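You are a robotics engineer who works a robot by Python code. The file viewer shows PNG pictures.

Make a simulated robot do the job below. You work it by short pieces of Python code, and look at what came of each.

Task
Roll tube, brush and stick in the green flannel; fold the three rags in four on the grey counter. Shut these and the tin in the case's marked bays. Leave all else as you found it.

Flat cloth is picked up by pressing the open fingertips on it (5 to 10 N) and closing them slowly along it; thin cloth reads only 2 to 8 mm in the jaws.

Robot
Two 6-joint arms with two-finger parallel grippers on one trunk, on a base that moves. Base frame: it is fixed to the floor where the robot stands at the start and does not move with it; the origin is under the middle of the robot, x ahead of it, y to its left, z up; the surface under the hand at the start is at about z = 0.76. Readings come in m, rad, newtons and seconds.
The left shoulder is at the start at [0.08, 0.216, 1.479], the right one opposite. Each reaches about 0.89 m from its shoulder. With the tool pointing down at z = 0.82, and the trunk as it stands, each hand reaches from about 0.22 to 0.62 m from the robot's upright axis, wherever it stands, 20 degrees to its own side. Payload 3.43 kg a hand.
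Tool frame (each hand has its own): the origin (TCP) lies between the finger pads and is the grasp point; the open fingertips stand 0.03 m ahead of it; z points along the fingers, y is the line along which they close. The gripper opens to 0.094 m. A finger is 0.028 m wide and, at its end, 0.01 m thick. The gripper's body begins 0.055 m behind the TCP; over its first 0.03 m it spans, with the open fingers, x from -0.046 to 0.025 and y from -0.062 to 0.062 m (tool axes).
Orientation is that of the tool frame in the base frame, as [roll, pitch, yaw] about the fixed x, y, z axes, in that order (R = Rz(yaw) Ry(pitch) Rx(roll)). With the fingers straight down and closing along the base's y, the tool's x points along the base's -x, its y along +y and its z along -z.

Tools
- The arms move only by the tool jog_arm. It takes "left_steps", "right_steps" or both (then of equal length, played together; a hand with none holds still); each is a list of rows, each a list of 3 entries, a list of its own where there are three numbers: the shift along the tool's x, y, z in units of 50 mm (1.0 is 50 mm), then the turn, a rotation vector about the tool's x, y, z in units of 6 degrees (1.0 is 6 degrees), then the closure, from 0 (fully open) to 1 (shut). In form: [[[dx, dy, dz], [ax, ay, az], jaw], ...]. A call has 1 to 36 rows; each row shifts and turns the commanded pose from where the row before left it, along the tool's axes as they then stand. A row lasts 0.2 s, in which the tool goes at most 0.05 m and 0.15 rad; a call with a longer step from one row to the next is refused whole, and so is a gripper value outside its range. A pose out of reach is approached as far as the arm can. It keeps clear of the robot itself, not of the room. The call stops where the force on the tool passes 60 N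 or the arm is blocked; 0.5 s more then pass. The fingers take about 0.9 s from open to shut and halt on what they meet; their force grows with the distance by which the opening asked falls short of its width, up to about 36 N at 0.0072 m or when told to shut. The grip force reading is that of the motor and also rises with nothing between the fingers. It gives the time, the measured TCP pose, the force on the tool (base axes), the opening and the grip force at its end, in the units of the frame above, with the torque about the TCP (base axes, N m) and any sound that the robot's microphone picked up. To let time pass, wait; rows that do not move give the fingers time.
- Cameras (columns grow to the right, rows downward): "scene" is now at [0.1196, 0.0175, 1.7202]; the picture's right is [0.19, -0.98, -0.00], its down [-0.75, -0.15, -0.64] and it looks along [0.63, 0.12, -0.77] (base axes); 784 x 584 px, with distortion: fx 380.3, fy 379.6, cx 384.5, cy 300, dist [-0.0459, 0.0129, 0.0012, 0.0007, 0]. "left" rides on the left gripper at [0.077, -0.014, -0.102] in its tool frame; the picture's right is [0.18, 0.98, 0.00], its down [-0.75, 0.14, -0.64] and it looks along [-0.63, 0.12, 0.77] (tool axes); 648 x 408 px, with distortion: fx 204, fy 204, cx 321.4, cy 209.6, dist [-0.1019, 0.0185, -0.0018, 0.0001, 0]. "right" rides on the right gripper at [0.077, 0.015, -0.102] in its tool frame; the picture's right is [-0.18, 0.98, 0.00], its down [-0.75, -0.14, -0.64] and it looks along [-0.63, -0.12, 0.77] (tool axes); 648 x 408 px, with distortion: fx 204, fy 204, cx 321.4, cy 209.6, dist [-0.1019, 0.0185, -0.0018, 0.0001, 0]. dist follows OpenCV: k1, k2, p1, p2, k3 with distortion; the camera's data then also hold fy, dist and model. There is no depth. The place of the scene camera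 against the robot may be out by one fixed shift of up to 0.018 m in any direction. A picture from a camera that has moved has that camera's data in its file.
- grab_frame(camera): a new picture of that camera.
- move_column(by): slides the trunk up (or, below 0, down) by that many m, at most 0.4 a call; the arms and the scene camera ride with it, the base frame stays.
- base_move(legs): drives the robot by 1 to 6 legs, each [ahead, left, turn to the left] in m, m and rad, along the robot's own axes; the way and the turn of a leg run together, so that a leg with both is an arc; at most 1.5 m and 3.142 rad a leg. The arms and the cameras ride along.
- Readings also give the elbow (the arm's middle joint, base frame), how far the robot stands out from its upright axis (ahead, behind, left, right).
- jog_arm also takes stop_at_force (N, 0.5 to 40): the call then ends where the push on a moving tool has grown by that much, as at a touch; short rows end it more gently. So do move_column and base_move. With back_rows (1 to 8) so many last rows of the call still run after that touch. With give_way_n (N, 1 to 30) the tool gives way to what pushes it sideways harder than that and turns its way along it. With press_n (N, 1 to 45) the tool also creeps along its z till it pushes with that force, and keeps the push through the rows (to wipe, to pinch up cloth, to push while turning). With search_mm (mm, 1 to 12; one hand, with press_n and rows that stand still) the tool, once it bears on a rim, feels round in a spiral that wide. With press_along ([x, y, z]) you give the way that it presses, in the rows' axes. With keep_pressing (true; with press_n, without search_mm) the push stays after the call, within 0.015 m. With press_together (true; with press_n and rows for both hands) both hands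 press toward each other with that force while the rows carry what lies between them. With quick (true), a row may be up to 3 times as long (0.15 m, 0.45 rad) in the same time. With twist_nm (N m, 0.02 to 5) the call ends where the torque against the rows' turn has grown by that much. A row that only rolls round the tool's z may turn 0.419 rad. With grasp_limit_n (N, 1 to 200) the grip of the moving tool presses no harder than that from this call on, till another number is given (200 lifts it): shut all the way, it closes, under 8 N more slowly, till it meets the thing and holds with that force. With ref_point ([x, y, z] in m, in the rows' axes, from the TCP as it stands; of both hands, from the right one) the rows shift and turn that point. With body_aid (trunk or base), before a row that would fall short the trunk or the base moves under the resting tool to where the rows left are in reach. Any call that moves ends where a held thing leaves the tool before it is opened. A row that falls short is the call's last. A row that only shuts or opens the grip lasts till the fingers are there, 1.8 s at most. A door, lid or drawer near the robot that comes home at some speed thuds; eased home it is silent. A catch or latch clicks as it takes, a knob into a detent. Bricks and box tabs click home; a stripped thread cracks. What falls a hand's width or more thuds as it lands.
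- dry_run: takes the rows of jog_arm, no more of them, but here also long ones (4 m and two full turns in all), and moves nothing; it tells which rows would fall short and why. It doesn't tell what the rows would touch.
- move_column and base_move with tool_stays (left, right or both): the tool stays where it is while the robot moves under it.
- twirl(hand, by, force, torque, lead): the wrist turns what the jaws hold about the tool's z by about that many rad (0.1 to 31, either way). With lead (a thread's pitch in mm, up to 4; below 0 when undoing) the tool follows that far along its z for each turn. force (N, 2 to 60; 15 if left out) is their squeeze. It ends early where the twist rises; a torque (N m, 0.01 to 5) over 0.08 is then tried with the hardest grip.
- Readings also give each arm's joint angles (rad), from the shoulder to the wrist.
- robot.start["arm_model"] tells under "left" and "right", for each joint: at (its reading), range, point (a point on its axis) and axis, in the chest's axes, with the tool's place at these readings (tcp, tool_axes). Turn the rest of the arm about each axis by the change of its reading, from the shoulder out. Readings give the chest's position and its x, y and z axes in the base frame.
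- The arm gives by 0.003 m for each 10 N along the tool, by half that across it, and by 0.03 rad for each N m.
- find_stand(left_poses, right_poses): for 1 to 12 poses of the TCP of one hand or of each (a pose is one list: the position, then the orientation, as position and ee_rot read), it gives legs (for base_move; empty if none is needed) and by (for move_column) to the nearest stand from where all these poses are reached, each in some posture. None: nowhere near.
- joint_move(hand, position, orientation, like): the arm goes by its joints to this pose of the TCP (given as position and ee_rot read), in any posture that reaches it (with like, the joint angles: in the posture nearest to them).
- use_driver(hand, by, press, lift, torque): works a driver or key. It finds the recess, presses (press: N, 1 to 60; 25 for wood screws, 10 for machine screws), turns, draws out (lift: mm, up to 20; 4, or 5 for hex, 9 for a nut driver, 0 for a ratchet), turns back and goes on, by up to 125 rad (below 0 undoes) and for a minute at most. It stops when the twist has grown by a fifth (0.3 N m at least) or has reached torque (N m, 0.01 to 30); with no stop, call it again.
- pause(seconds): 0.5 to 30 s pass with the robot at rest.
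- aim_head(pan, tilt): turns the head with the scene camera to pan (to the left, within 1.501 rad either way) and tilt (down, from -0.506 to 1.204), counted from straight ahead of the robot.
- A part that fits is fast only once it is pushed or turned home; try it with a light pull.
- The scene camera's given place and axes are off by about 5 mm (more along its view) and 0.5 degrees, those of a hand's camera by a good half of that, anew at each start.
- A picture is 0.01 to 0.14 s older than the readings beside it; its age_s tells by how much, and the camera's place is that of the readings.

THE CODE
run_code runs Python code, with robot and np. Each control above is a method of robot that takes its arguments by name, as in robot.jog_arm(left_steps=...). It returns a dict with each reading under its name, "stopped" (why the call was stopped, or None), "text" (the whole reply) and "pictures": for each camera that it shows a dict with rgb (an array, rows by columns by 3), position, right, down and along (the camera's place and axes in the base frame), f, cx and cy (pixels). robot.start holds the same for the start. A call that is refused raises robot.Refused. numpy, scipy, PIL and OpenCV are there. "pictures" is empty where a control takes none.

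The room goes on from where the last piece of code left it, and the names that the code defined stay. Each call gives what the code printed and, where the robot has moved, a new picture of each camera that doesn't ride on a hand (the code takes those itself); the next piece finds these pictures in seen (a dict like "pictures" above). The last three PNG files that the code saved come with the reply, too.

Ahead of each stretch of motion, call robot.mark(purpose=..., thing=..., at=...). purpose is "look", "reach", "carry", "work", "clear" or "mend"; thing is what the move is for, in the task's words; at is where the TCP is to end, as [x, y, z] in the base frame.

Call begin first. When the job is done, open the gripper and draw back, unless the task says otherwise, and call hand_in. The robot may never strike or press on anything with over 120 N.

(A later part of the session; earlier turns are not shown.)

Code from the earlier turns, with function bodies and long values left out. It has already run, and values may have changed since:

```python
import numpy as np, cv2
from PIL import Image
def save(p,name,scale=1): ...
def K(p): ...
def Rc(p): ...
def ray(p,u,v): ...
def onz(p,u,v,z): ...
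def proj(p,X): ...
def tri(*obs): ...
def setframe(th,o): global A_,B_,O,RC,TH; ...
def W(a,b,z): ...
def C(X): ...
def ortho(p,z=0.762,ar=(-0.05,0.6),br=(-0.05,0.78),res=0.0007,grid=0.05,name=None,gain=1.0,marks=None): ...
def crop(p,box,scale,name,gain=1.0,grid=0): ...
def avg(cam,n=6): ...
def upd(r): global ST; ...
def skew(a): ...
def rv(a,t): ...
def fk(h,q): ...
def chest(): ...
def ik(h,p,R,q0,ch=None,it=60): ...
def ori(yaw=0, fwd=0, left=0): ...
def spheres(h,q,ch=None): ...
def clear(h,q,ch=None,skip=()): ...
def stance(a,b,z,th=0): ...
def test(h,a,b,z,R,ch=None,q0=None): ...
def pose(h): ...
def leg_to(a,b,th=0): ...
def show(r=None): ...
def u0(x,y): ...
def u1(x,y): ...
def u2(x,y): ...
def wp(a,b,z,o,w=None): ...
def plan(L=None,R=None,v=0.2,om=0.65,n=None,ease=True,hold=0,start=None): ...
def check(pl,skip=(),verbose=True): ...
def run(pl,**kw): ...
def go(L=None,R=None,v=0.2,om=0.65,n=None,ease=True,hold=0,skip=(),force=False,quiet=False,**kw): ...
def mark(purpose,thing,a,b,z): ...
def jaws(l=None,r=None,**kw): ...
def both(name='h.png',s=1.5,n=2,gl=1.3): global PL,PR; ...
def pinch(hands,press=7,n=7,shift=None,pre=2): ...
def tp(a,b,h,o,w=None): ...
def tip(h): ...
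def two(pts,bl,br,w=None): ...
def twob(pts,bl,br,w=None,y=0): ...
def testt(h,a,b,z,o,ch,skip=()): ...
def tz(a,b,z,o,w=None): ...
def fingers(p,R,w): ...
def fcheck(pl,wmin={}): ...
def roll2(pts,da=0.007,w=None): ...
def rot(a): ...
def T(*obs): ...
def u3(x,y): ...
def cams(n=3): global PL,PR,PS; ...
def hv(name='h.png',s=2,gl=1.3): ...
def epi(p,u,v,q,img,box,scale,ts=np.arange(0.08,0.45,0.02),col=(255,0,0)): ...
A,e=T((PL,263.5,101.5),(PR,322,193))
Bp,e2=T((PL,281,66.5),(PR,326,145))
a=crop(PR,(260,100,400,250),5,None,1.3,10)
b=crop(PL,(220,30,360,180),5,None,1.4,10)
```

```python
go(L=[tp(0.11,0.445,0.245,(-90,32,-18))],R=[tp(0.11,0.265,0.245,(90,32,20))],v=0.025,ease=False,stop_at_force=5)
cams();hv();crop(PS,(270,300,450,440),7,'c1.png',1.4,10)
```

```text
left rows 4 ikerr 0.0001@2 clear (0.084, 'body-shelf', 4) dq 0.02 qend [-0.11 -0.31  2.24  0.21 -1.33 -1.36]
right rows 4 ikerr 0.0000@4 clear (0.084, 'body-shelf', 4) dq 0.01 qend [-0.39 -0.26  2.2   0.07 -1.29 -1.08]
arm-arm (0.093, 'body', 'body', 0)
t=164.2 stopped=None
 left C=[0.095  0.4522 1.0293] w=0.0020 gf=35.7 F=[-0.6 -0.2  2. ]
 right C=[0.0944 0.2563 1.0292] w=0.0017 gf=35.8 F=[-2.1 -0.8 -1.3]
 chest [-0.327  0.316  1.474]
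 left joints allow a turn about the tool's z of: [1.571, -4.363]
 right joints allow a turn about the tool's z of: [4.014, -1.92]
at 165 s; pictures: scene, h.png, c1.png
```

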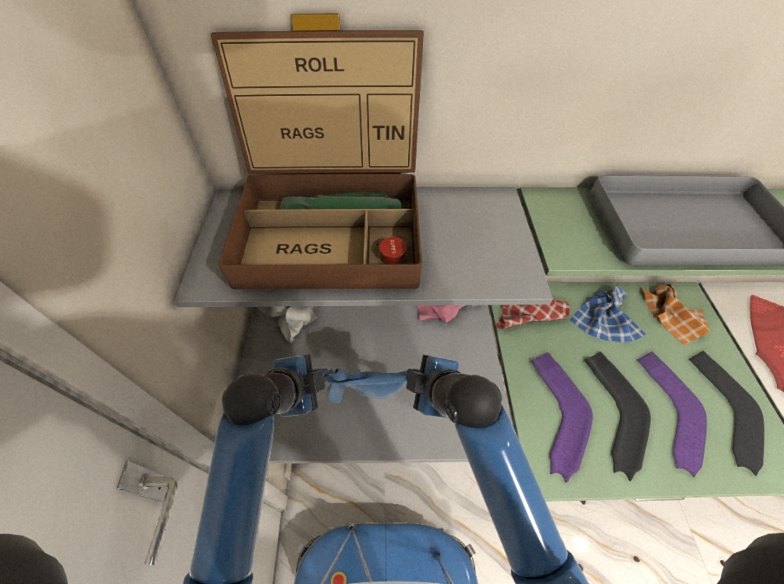

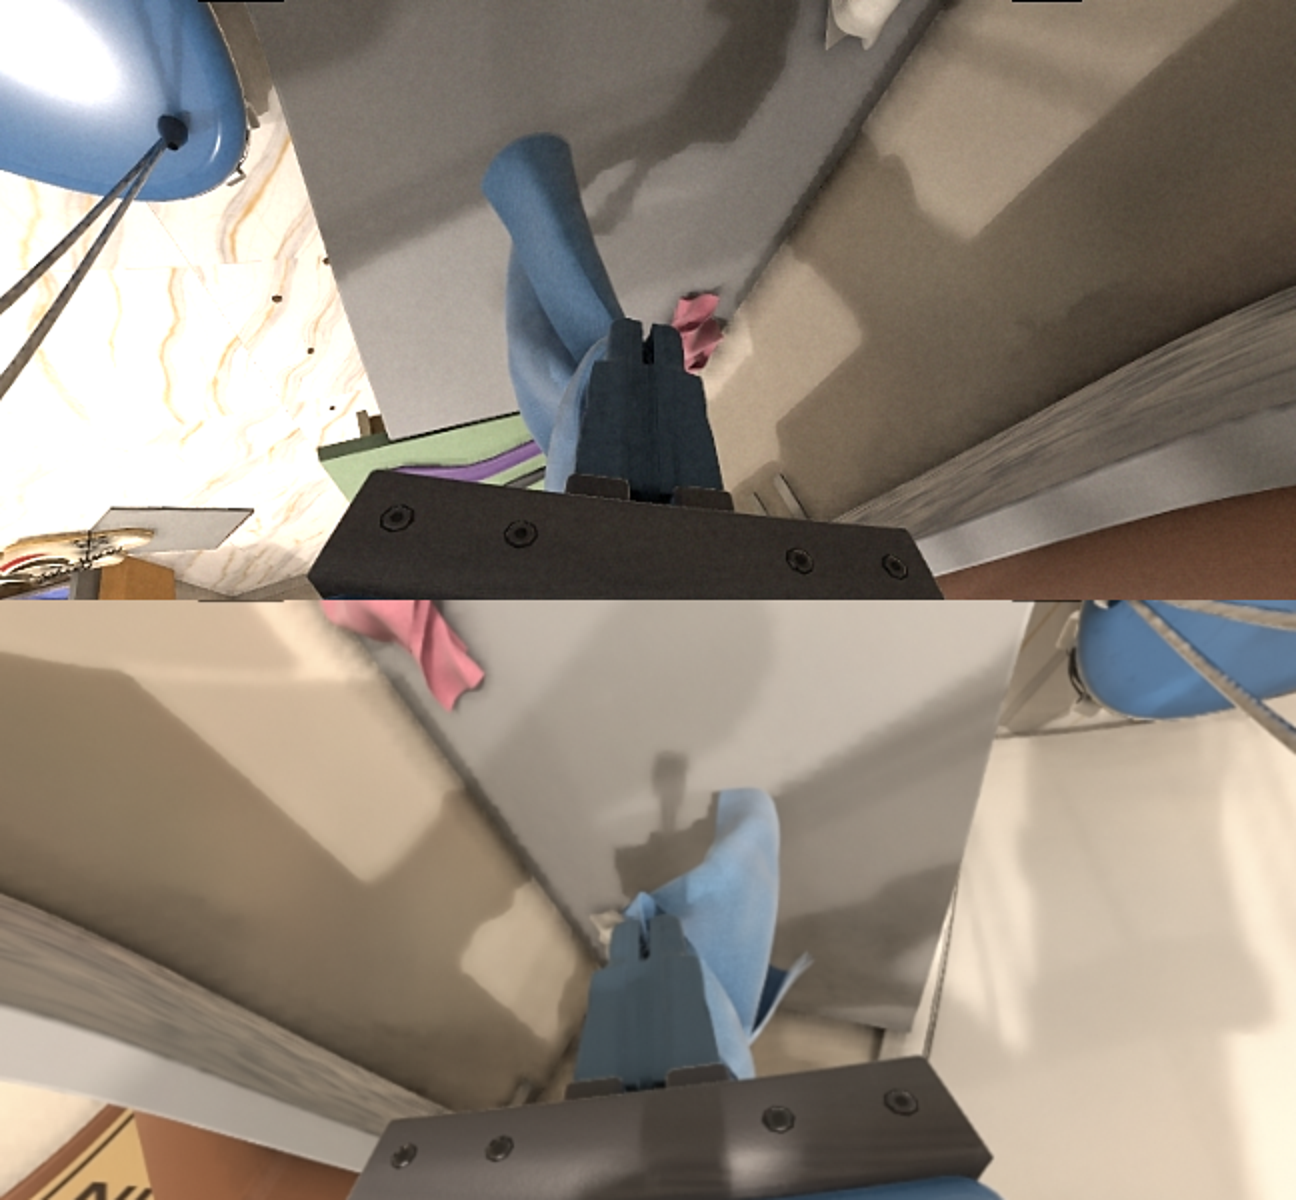

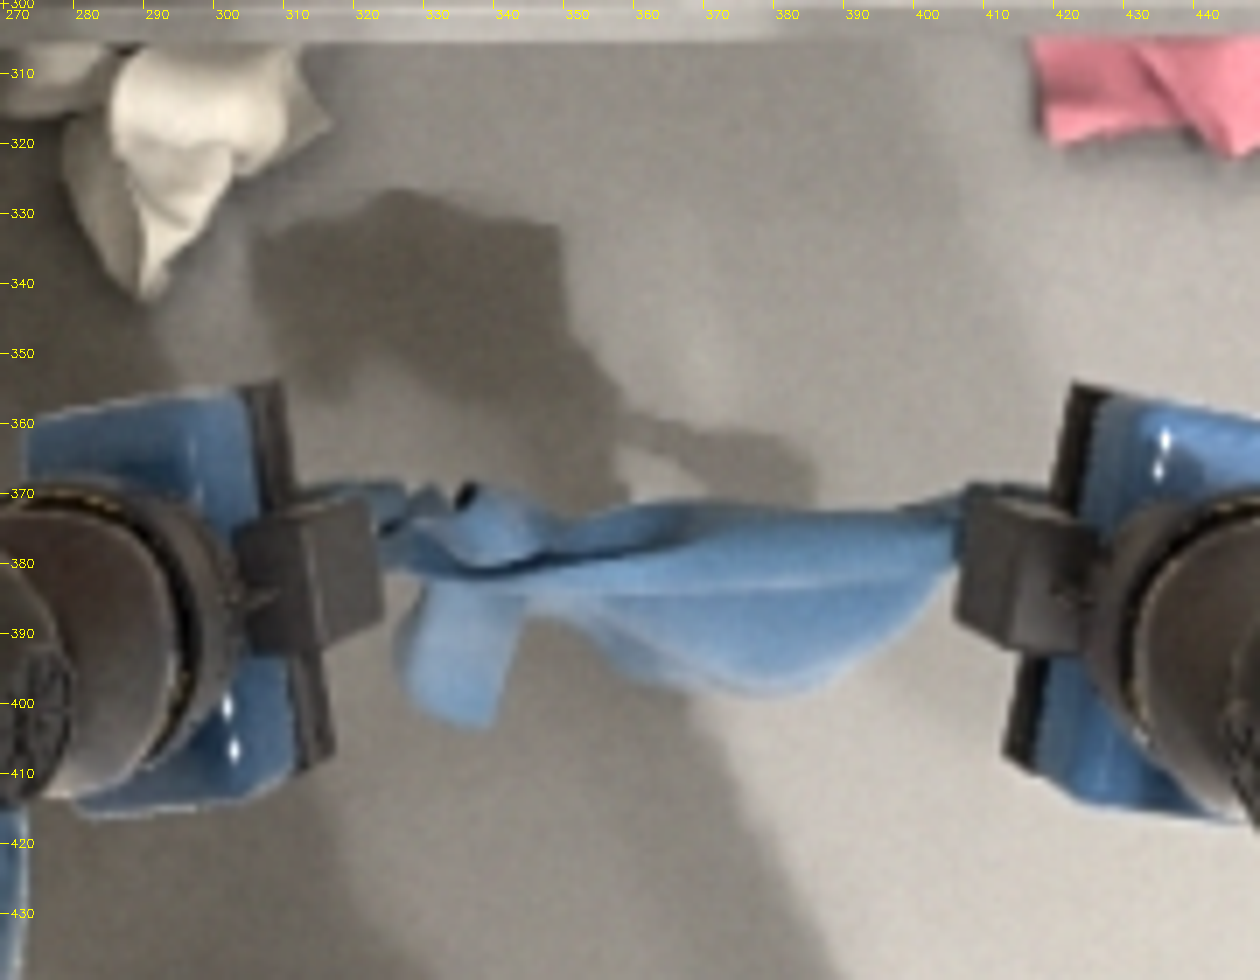

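```python
print('left lobe',T((PS,335,402),(PL,268,67)), T((PS,339,403),(PR,405,177)))
print('right lobe',T((PS,378,398),(PR,378,95)), T((PS,368,397),(PR,360,96)))
a=crop(PR,(290,80,420,250),5,None,1.3,10);b=crop(PL,(220,55,350,225),5,None,2.0,10);Image.fromarray(np.hstack([a,b])).save('c1.png')
```

```text
left lobe (array([0.124, 0.437, 0.065]), [0.0069, 0.0069]) (array([0.092, 0.419, 0.117]), [0.0031, 0.0031])
right lobe (array([0.142, 0.333, 0.036]), [0.0031, 0.0031]) (array([ 0.174,  0.356, -0.001]), [0.0179, 0.0179])
at 165 s; pictures: c1.png
```

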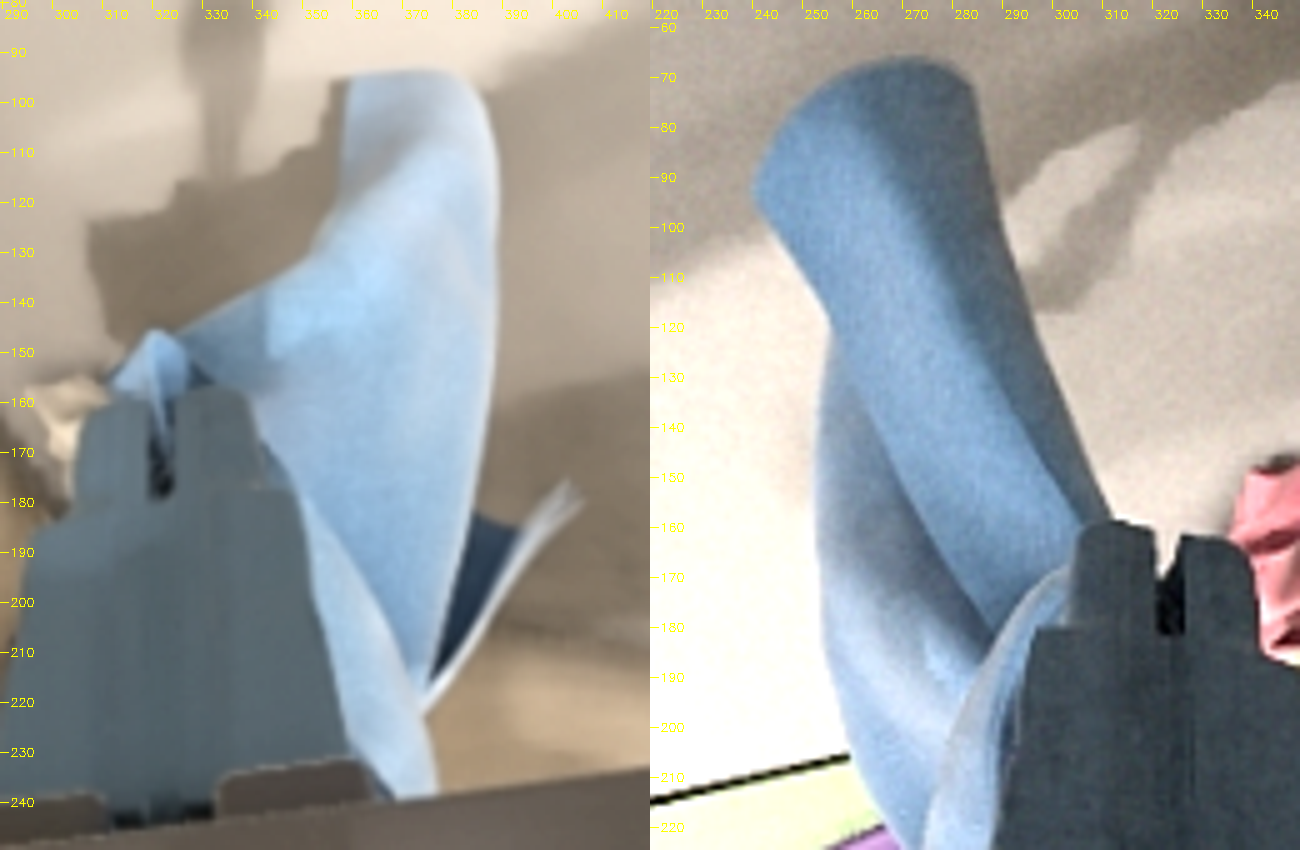

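```python
go(L=[tp(0.11,0.457,0.245,(-90,32,-18))],R=[tp(0.11,0.253,0.245,(90,32,20))],v=0.015,ease=False,stop_at_force=5)
cams();hv();crop(PS,(270,300,450,440),7,'c1.png',1.4,10)
```

```text
left rows 5 ikerr 0.0000@2 clear (0.084, 'body-shelf', 0) dq 0.01 qend [-0.06 -0.31  2.24  0.24 -1.34 -1.41]
right rows 5 ikerr 0.0000@5 clear (0.084, 'body-shelf', 0) dq 0.01 qend [-0.34 -0.28  2.21  0.1  -1.29 -1.12]
arm-arm (0.128, 'body', 'body', 0)
t=167.4 stopped=stopped in row 5 (right hand): the force on the tool changed by as much as was asked; the commanded pose now lies on the row's line, as far along as the tool got
 left C=[0.0949 0.4589 1.029 ] w=0.0020 gf=36.3 F=[-2.5 -0.7  1.9]
 right C=[0.095  0.2502 1.0288] w=0.0017 gf=36.1 F=[-2.4  0.5 -4.3]
 chest [-0.327  0.316  1.474]
 left joints allow a turn about the tool's z of: [1.571, -4.363]
 right joints allow a turn about the tool's z of: [4.014, -1.92]
 stopped in row 5 (right hand): the force on the tool changed by as much as was asked; the commanded pose now lies on the row's line, as far along as the tool got
at 168 s; pictures: scene, h.png, c1.png
```

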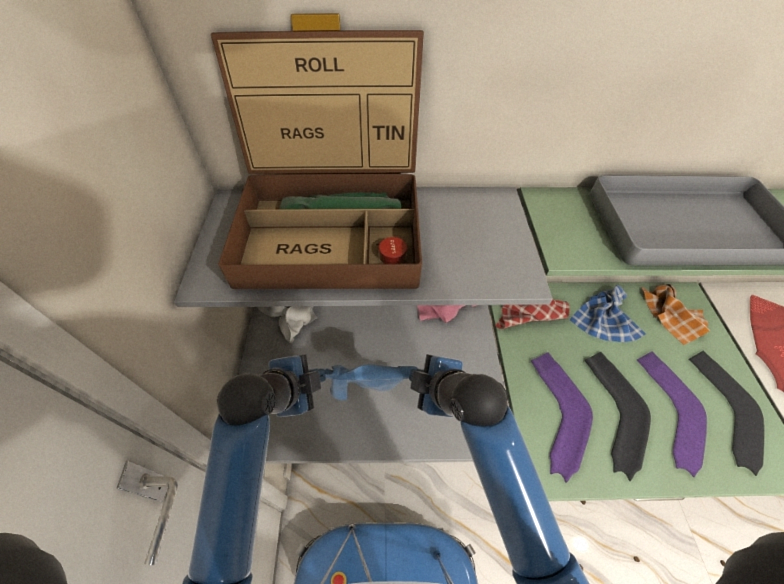

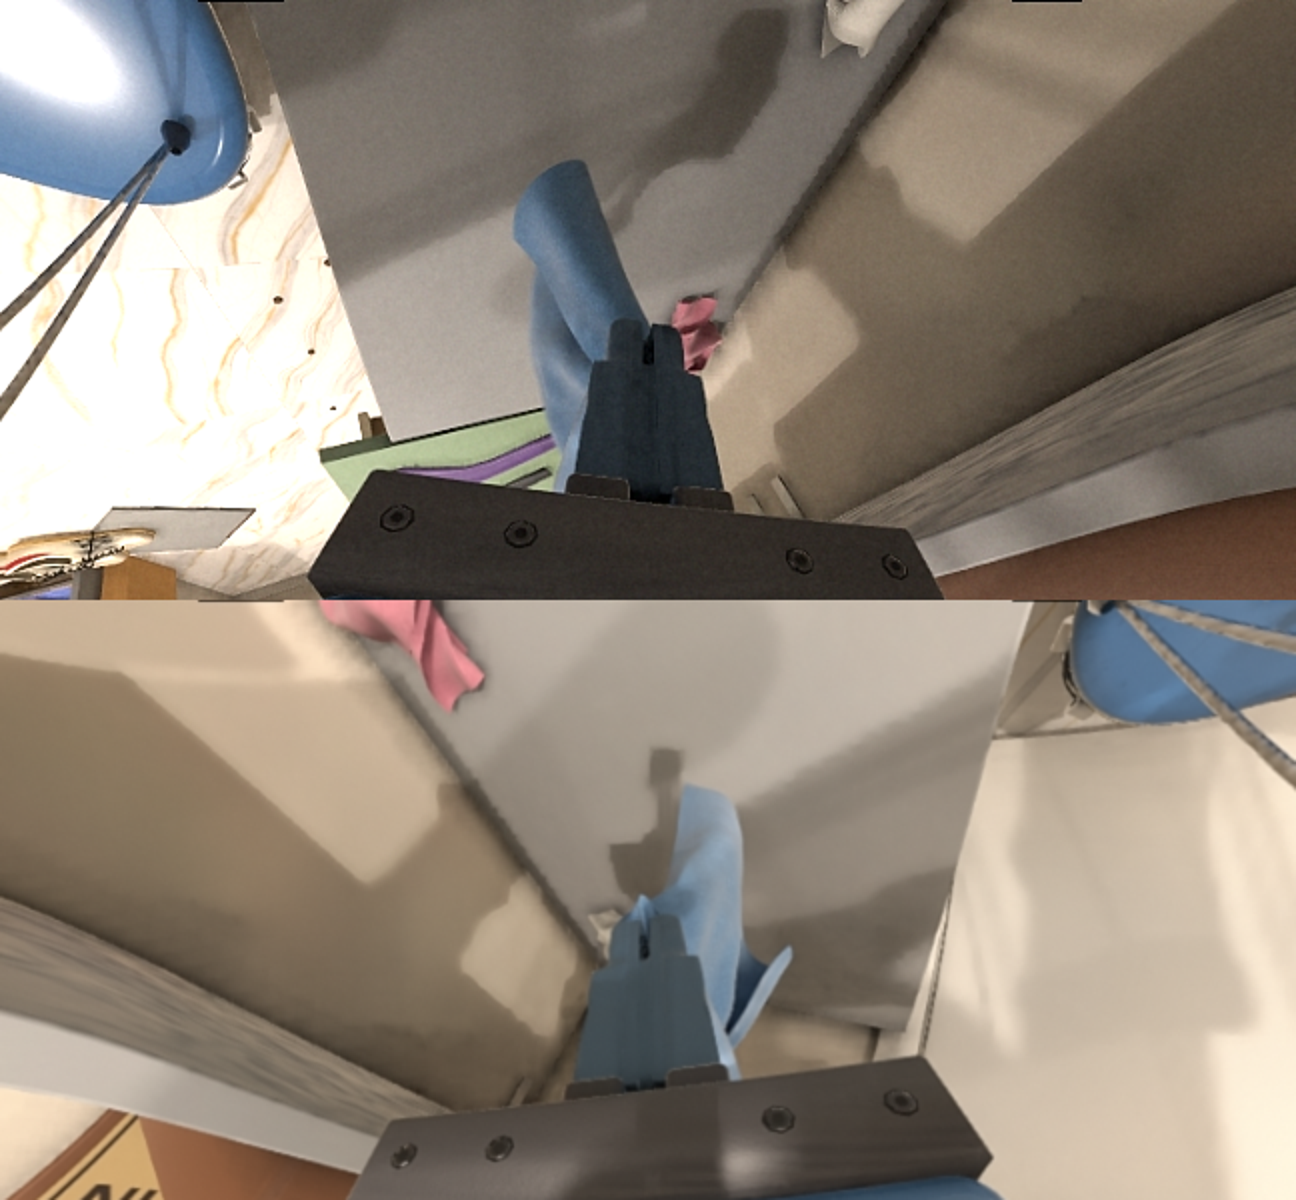

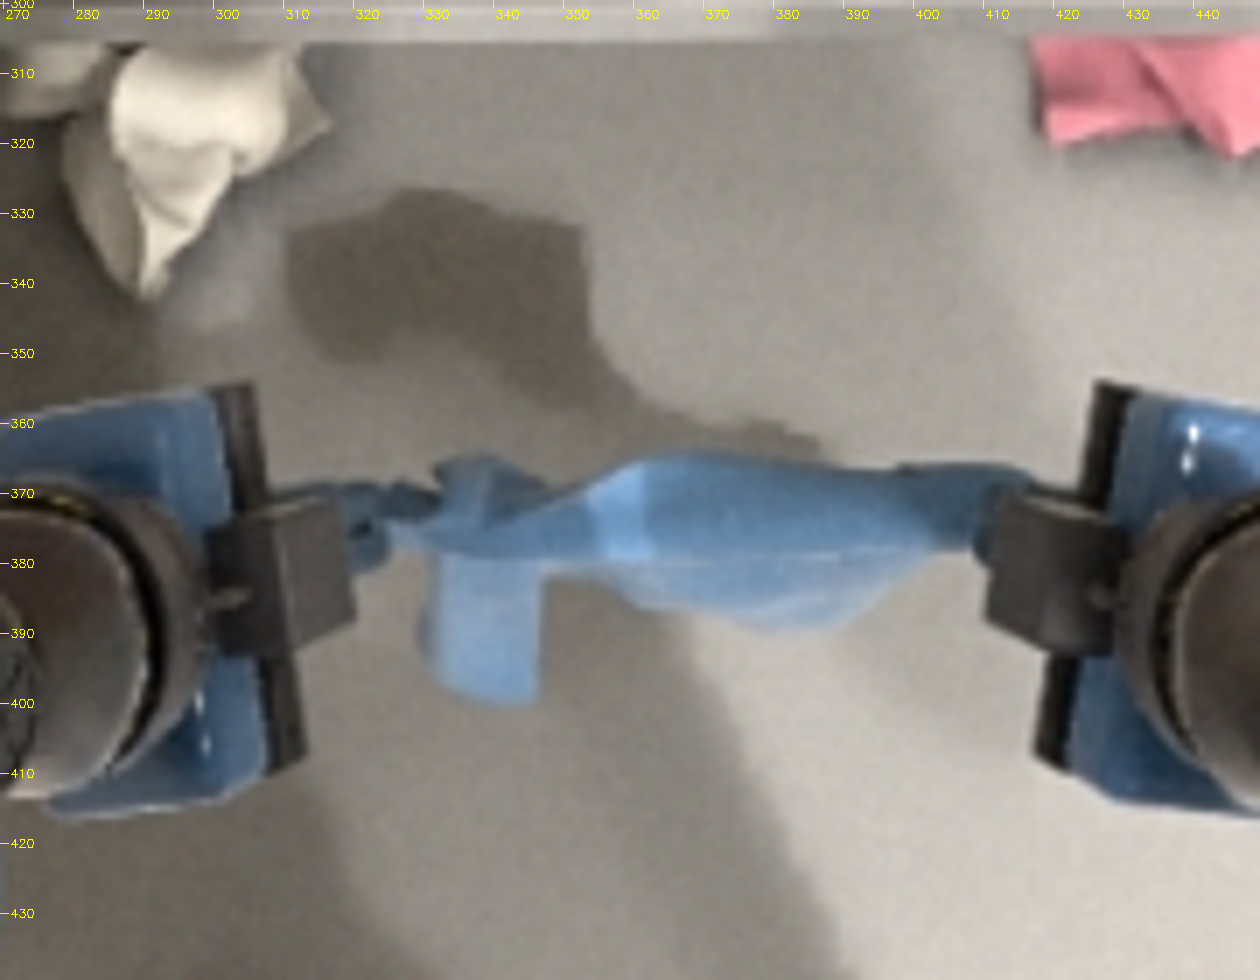

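```python
def hold2(pts,bl,br,ll=-18,lr=20,w=None):
    return dict(L=[tp(a,bl,h,(-90,t,ll),w) for a,h,t in pts],R=[tp(a,br,h,(90,t,lr),w) for a,h,t in pts])
mark('work','blue rag',0.03,0.26,0.81)
go(**hold2([(0.20,0.225,46),(0.235,0.185,48),(0.19,0.115,42),(0.11,0.055,36),(0.045,0.025,32)],0.450,0.260),v=0.13,om=0.5)
cams();hv();ortho(PS,ar=(-0.02,0.34),br=(0.16,0.56),res=0.0004,gain=1.4,name='o1.png')
```

```text
left rows 16 ikerr 0.0001@16 clear (0.019, 'body-shelf', 4) dq 0.13 qend [-0.12 -0.41  1.6   0.35 -0.61 -1.58]
right rows 16 ikerr 0.0000@14 clear (0.019, 'body-shelf', 4) dq 0.12 qend [-0.49 -0.36  1.56  0.01 -0.55 -0.98]
arm-arm (0.121, 'body', 'body', 6)
t=172.3 stopped=None
 left C=[0.0287 0.4578 0.8105] w=0.0020 gf=35.5 F=[2.6 0.3 2.1]
 right C=[0.0308 0.2511 0.8093] w=0.0017 gf=36.1 F=[ 0.1  0.4 -2.8]
 chest [-0.328  0.316  1.474]
 left joints allow a turn about the tool's z of: [1.396, -4.538]
 right joints allow a turn about the tool's z of: [4.014, -1.92]
at 172 s; pictures: scene, h.png, o1.png
```

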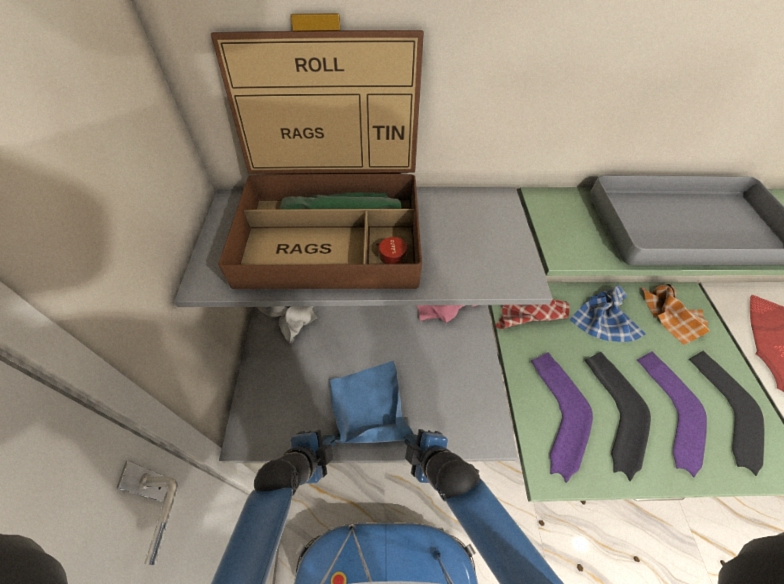

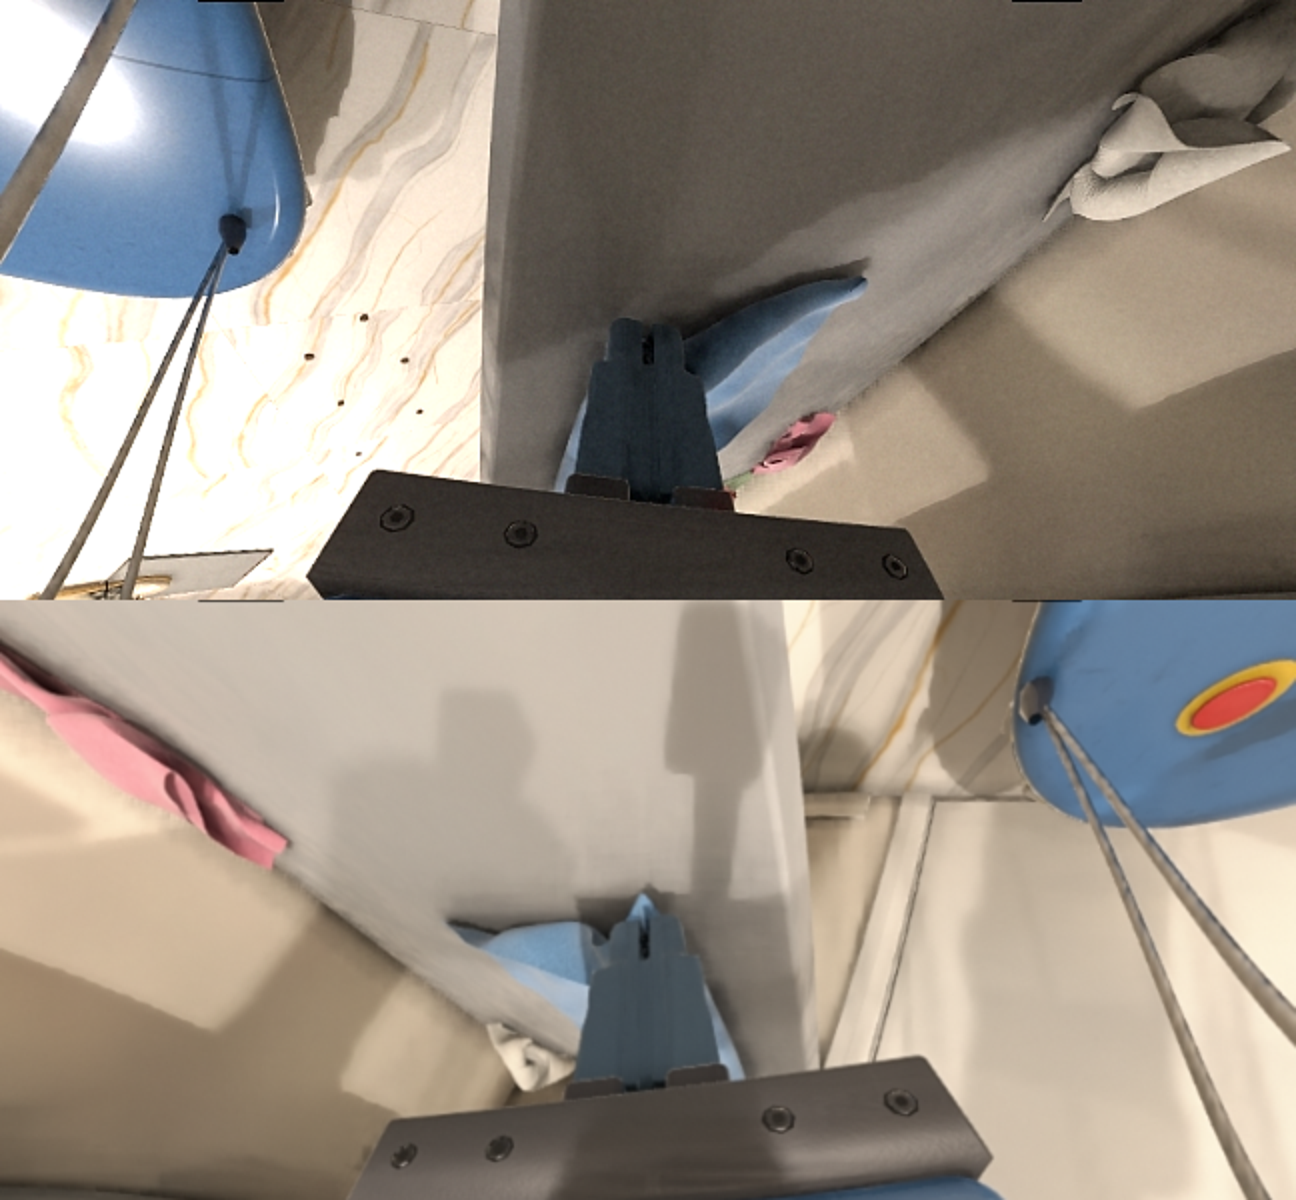

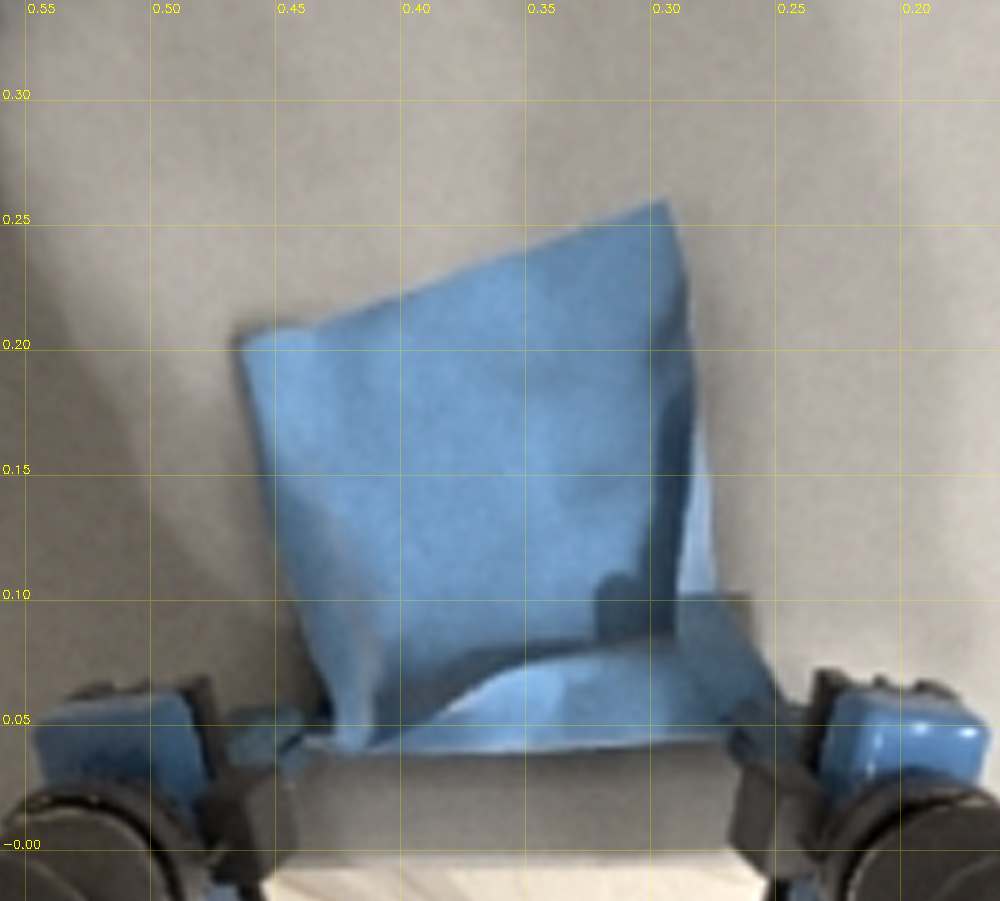

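```python
mark('clear','blue rag',0.05,0.2,0.87)
jaws(l=0.024,r=0.024)
go(L=[tp(0.04,0.475,0.04,(-90,30,-18),0.035),tp(0.06,0.52,0.075,(-90,18,-14),0.045)],R=[tp(0.04,0.235,0.04,(90,30,20),0.035),tp(0.06,0.19,0.075,(90,18,14),0.045)],v=0.12,quiet=True)
cams();hv();ortho(PS,ar=(-0.02,0.34),br=(0.16,0.56),res=0.0004,gain=1.4,name='o1.png')
```

```text
at 174 s; pictures: scene, h.png, o1.png
```

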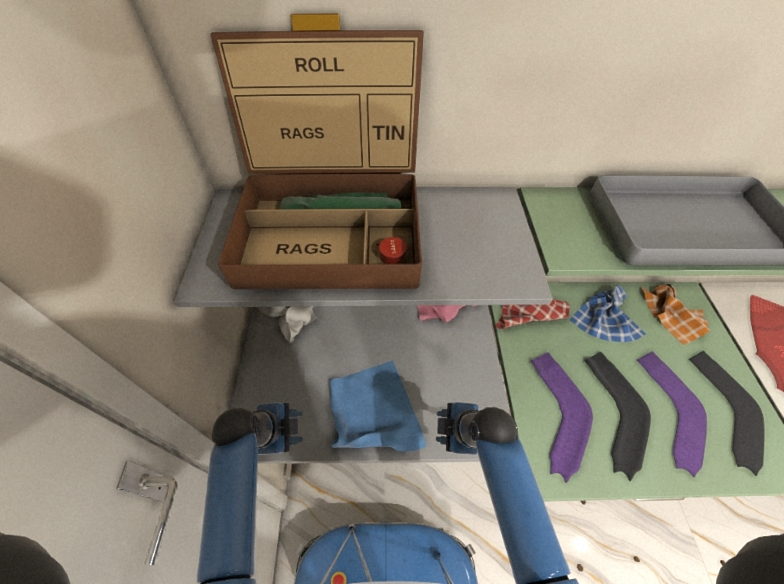

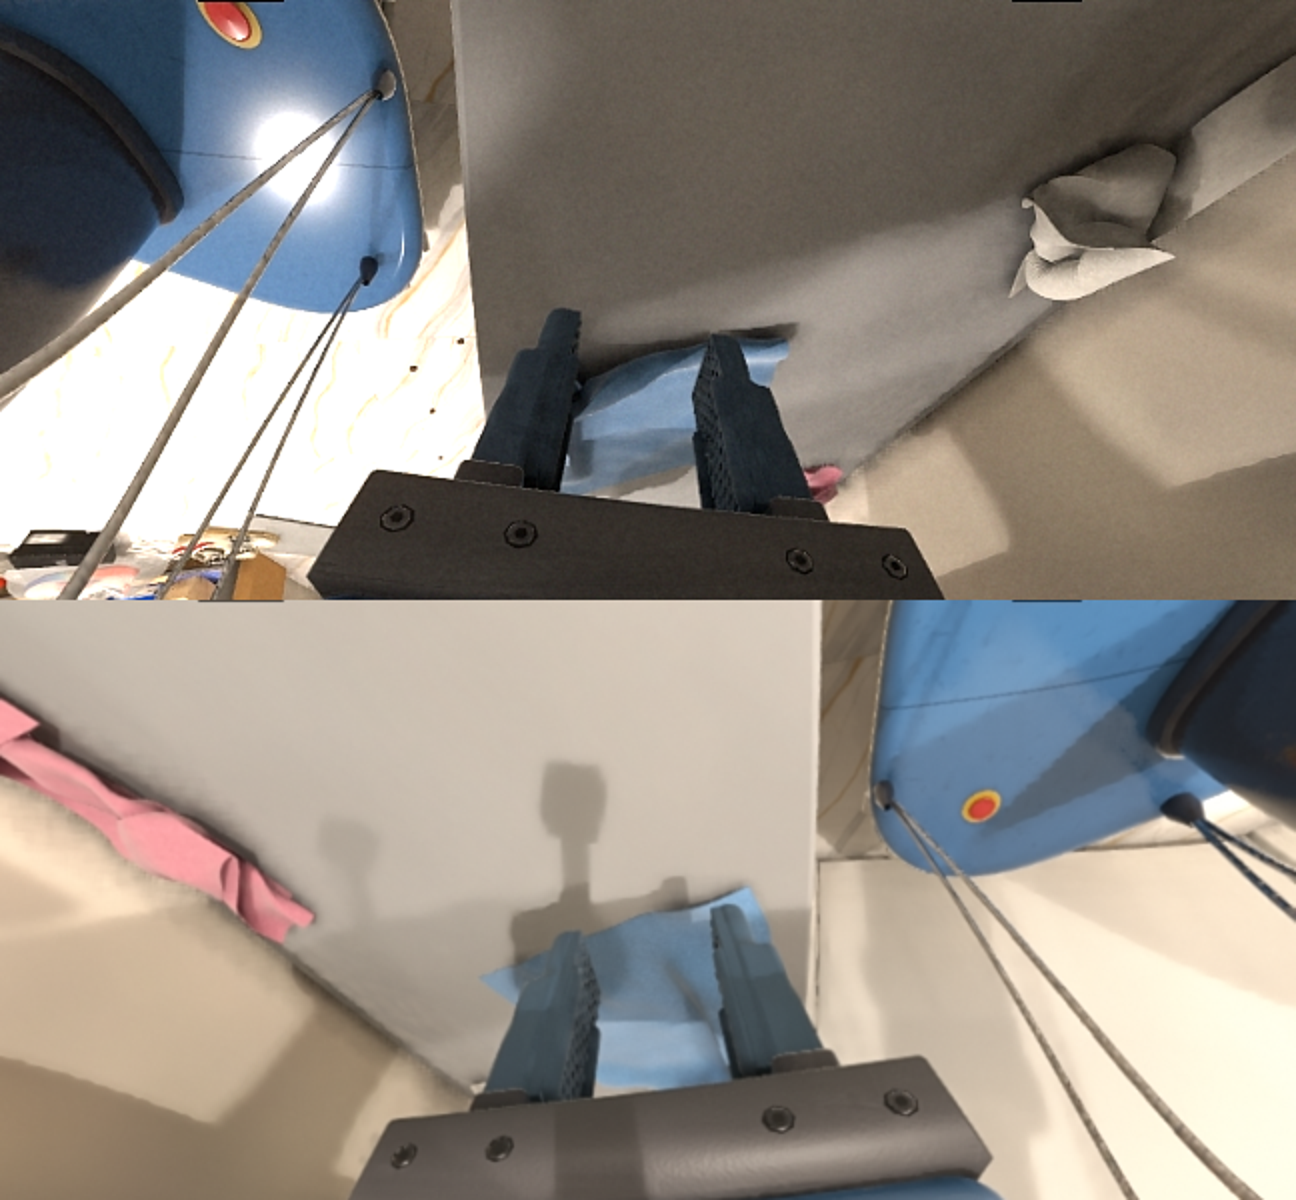

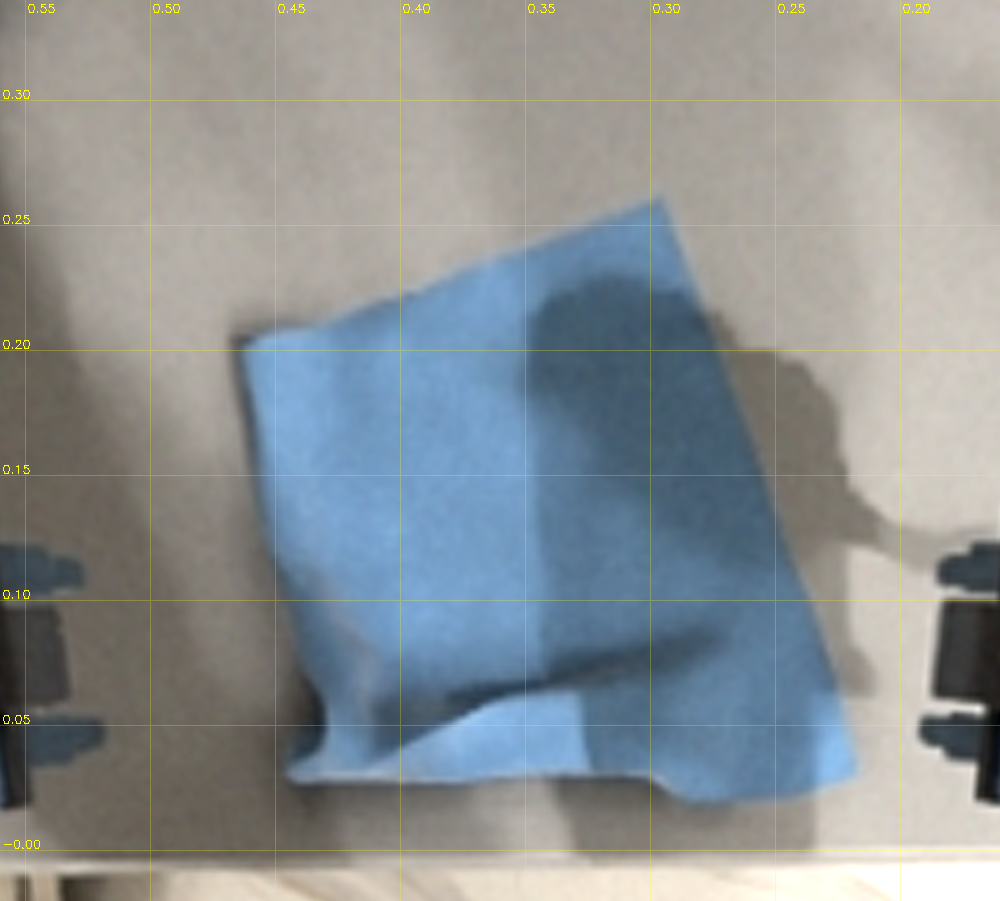

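```python
import inspect
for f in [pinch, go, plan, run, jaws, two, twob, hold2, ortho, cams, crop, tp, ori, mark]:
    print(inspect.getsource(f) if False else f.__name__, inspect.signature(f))
PL,PR,PS=cams(4)
print(tip('left'),tip('right'))
save(PS['rgb'],'s.png') if False else None
```

```text
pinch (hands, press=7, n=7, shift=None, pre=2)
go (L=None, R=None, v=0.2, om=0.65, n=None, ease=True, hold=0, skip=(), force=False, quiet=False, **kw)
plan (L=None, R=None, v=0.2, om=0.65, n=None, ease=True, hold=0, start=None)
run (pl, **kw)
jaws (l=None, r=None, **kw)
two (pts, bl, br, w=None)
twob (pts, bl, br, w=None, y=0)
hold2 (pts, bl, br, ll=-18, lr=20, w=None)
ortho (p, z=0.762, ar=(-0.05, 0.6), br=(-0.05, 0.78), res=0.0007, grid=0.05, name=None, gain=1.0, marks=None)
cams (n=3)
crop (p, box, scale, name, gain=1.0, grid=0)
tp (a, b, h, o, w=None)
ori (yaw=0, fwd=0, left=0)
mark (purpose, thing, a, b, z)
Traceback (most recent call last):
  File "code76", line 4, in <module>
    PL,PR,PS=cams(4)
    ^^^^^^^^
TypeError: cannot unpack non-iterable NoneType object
at 174 s; pictures: none, as the robot has not moved
```

```python
print(tip('left'),tip('right'))
ortho(PS,z=0.764,ar=(-0.06,0.56),br=(-0.03,0.74),res=0.0007,name='o_s.png')
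crop(PL,(0,0,648,408),2,'l.png')
crop(PR,(0,0,648,408),2,'r.png')
```

```text
[0.0599 0.5202 0.0752] [0.0604 0.1906 0.0755]
at 174 s; pictures: o_s.png, l.png, r.png
```

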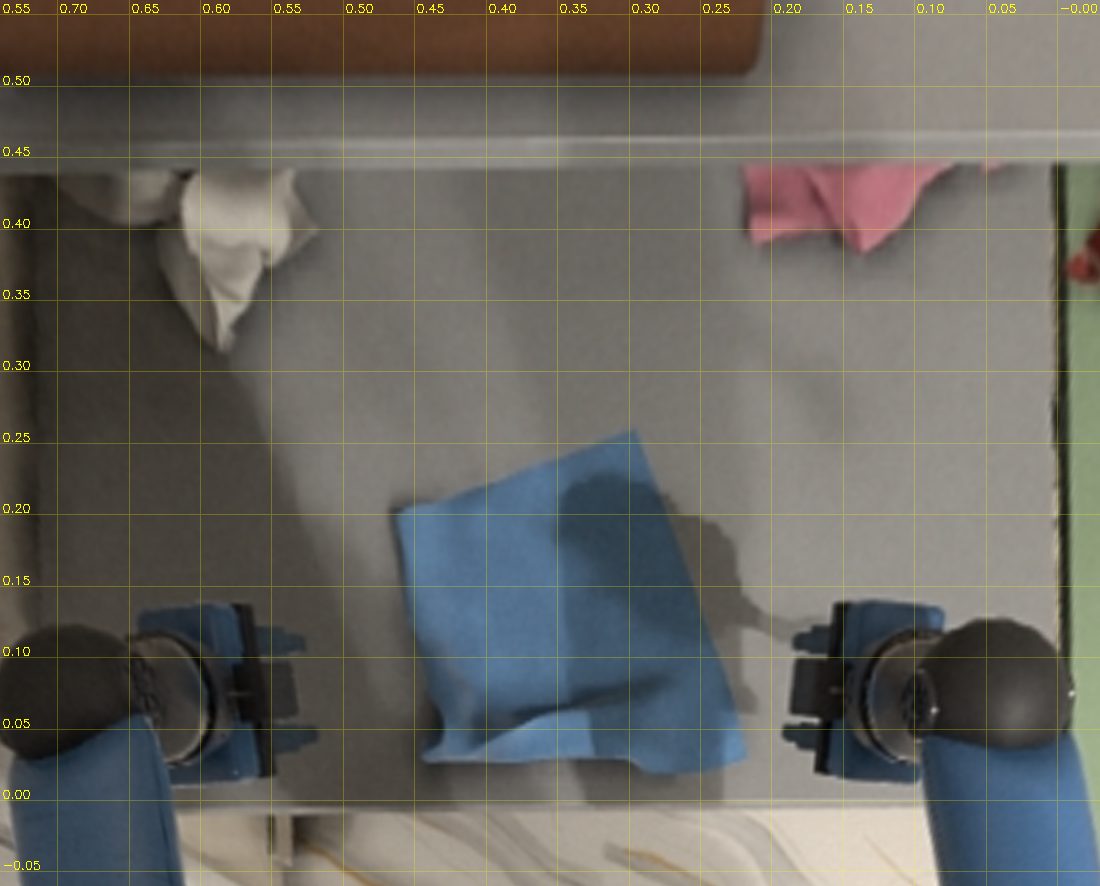

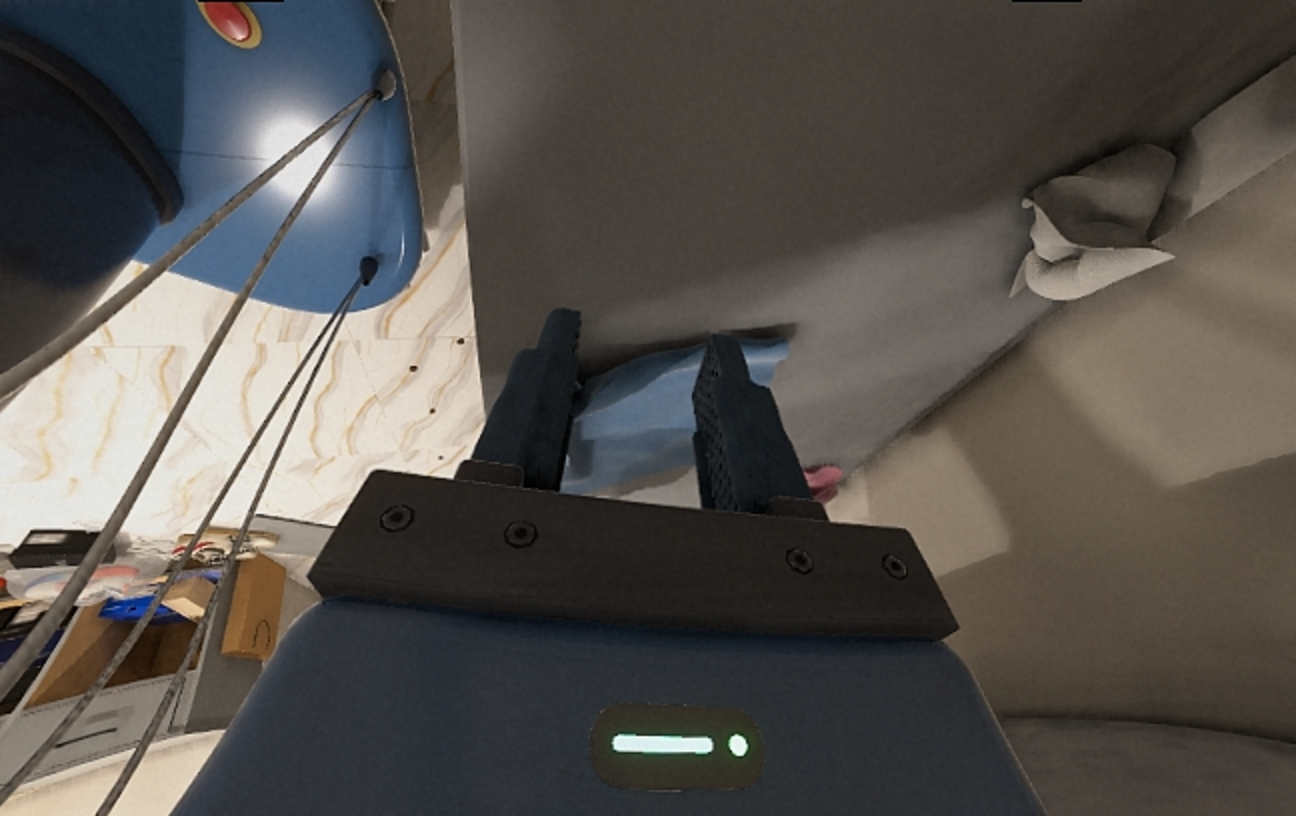

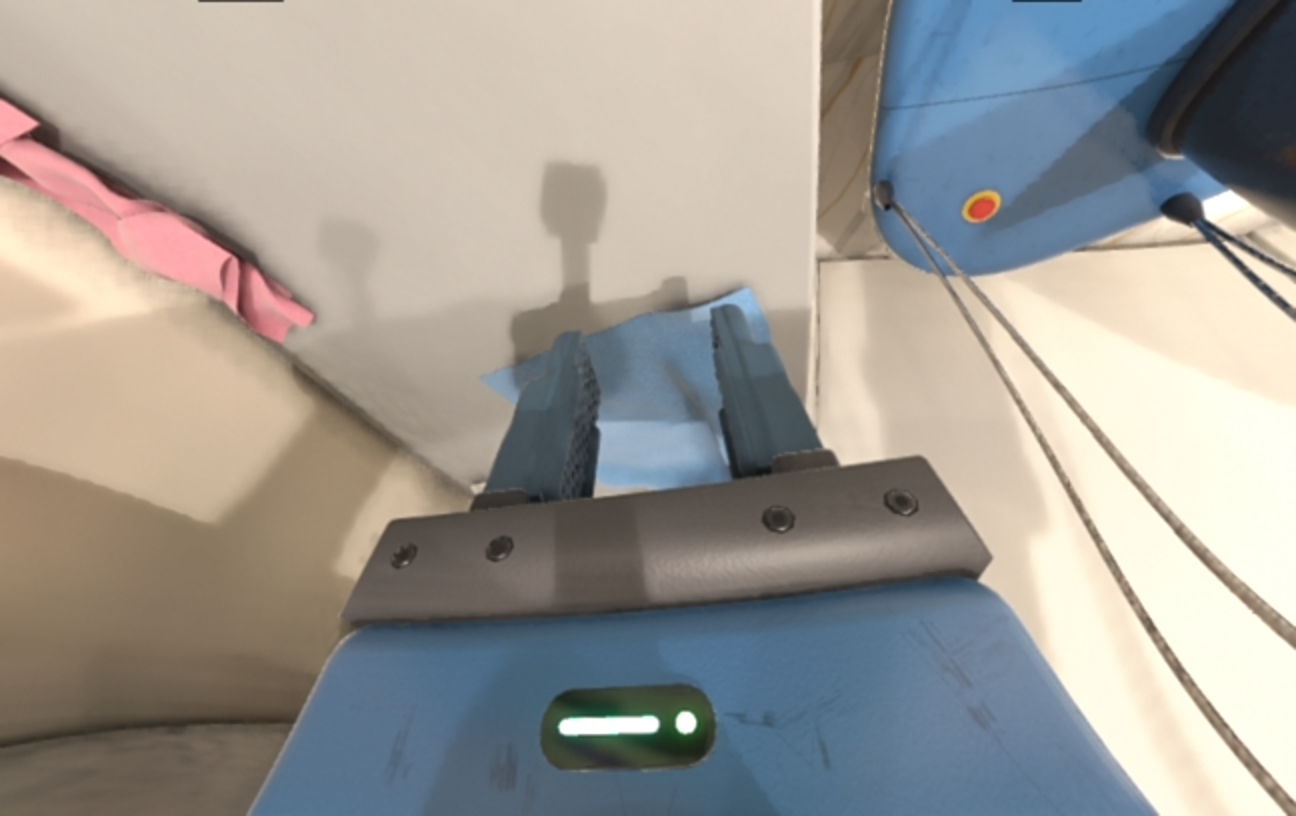

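```python
cams(8)
crop(PL,(270,150,420,260),8,'l.png',gain=2.2)
crop(PR,(230,130,400,260),7,'r.png',gain=1.0)
ortho(PS,z=0.764,ar=(-0.02,0.29),br=(0.19,0.51),res=0.0003,name='o_s.png',gain=1.5)
```

```text
at 174 s; pictures: l.png, r.png, o_s.png
```

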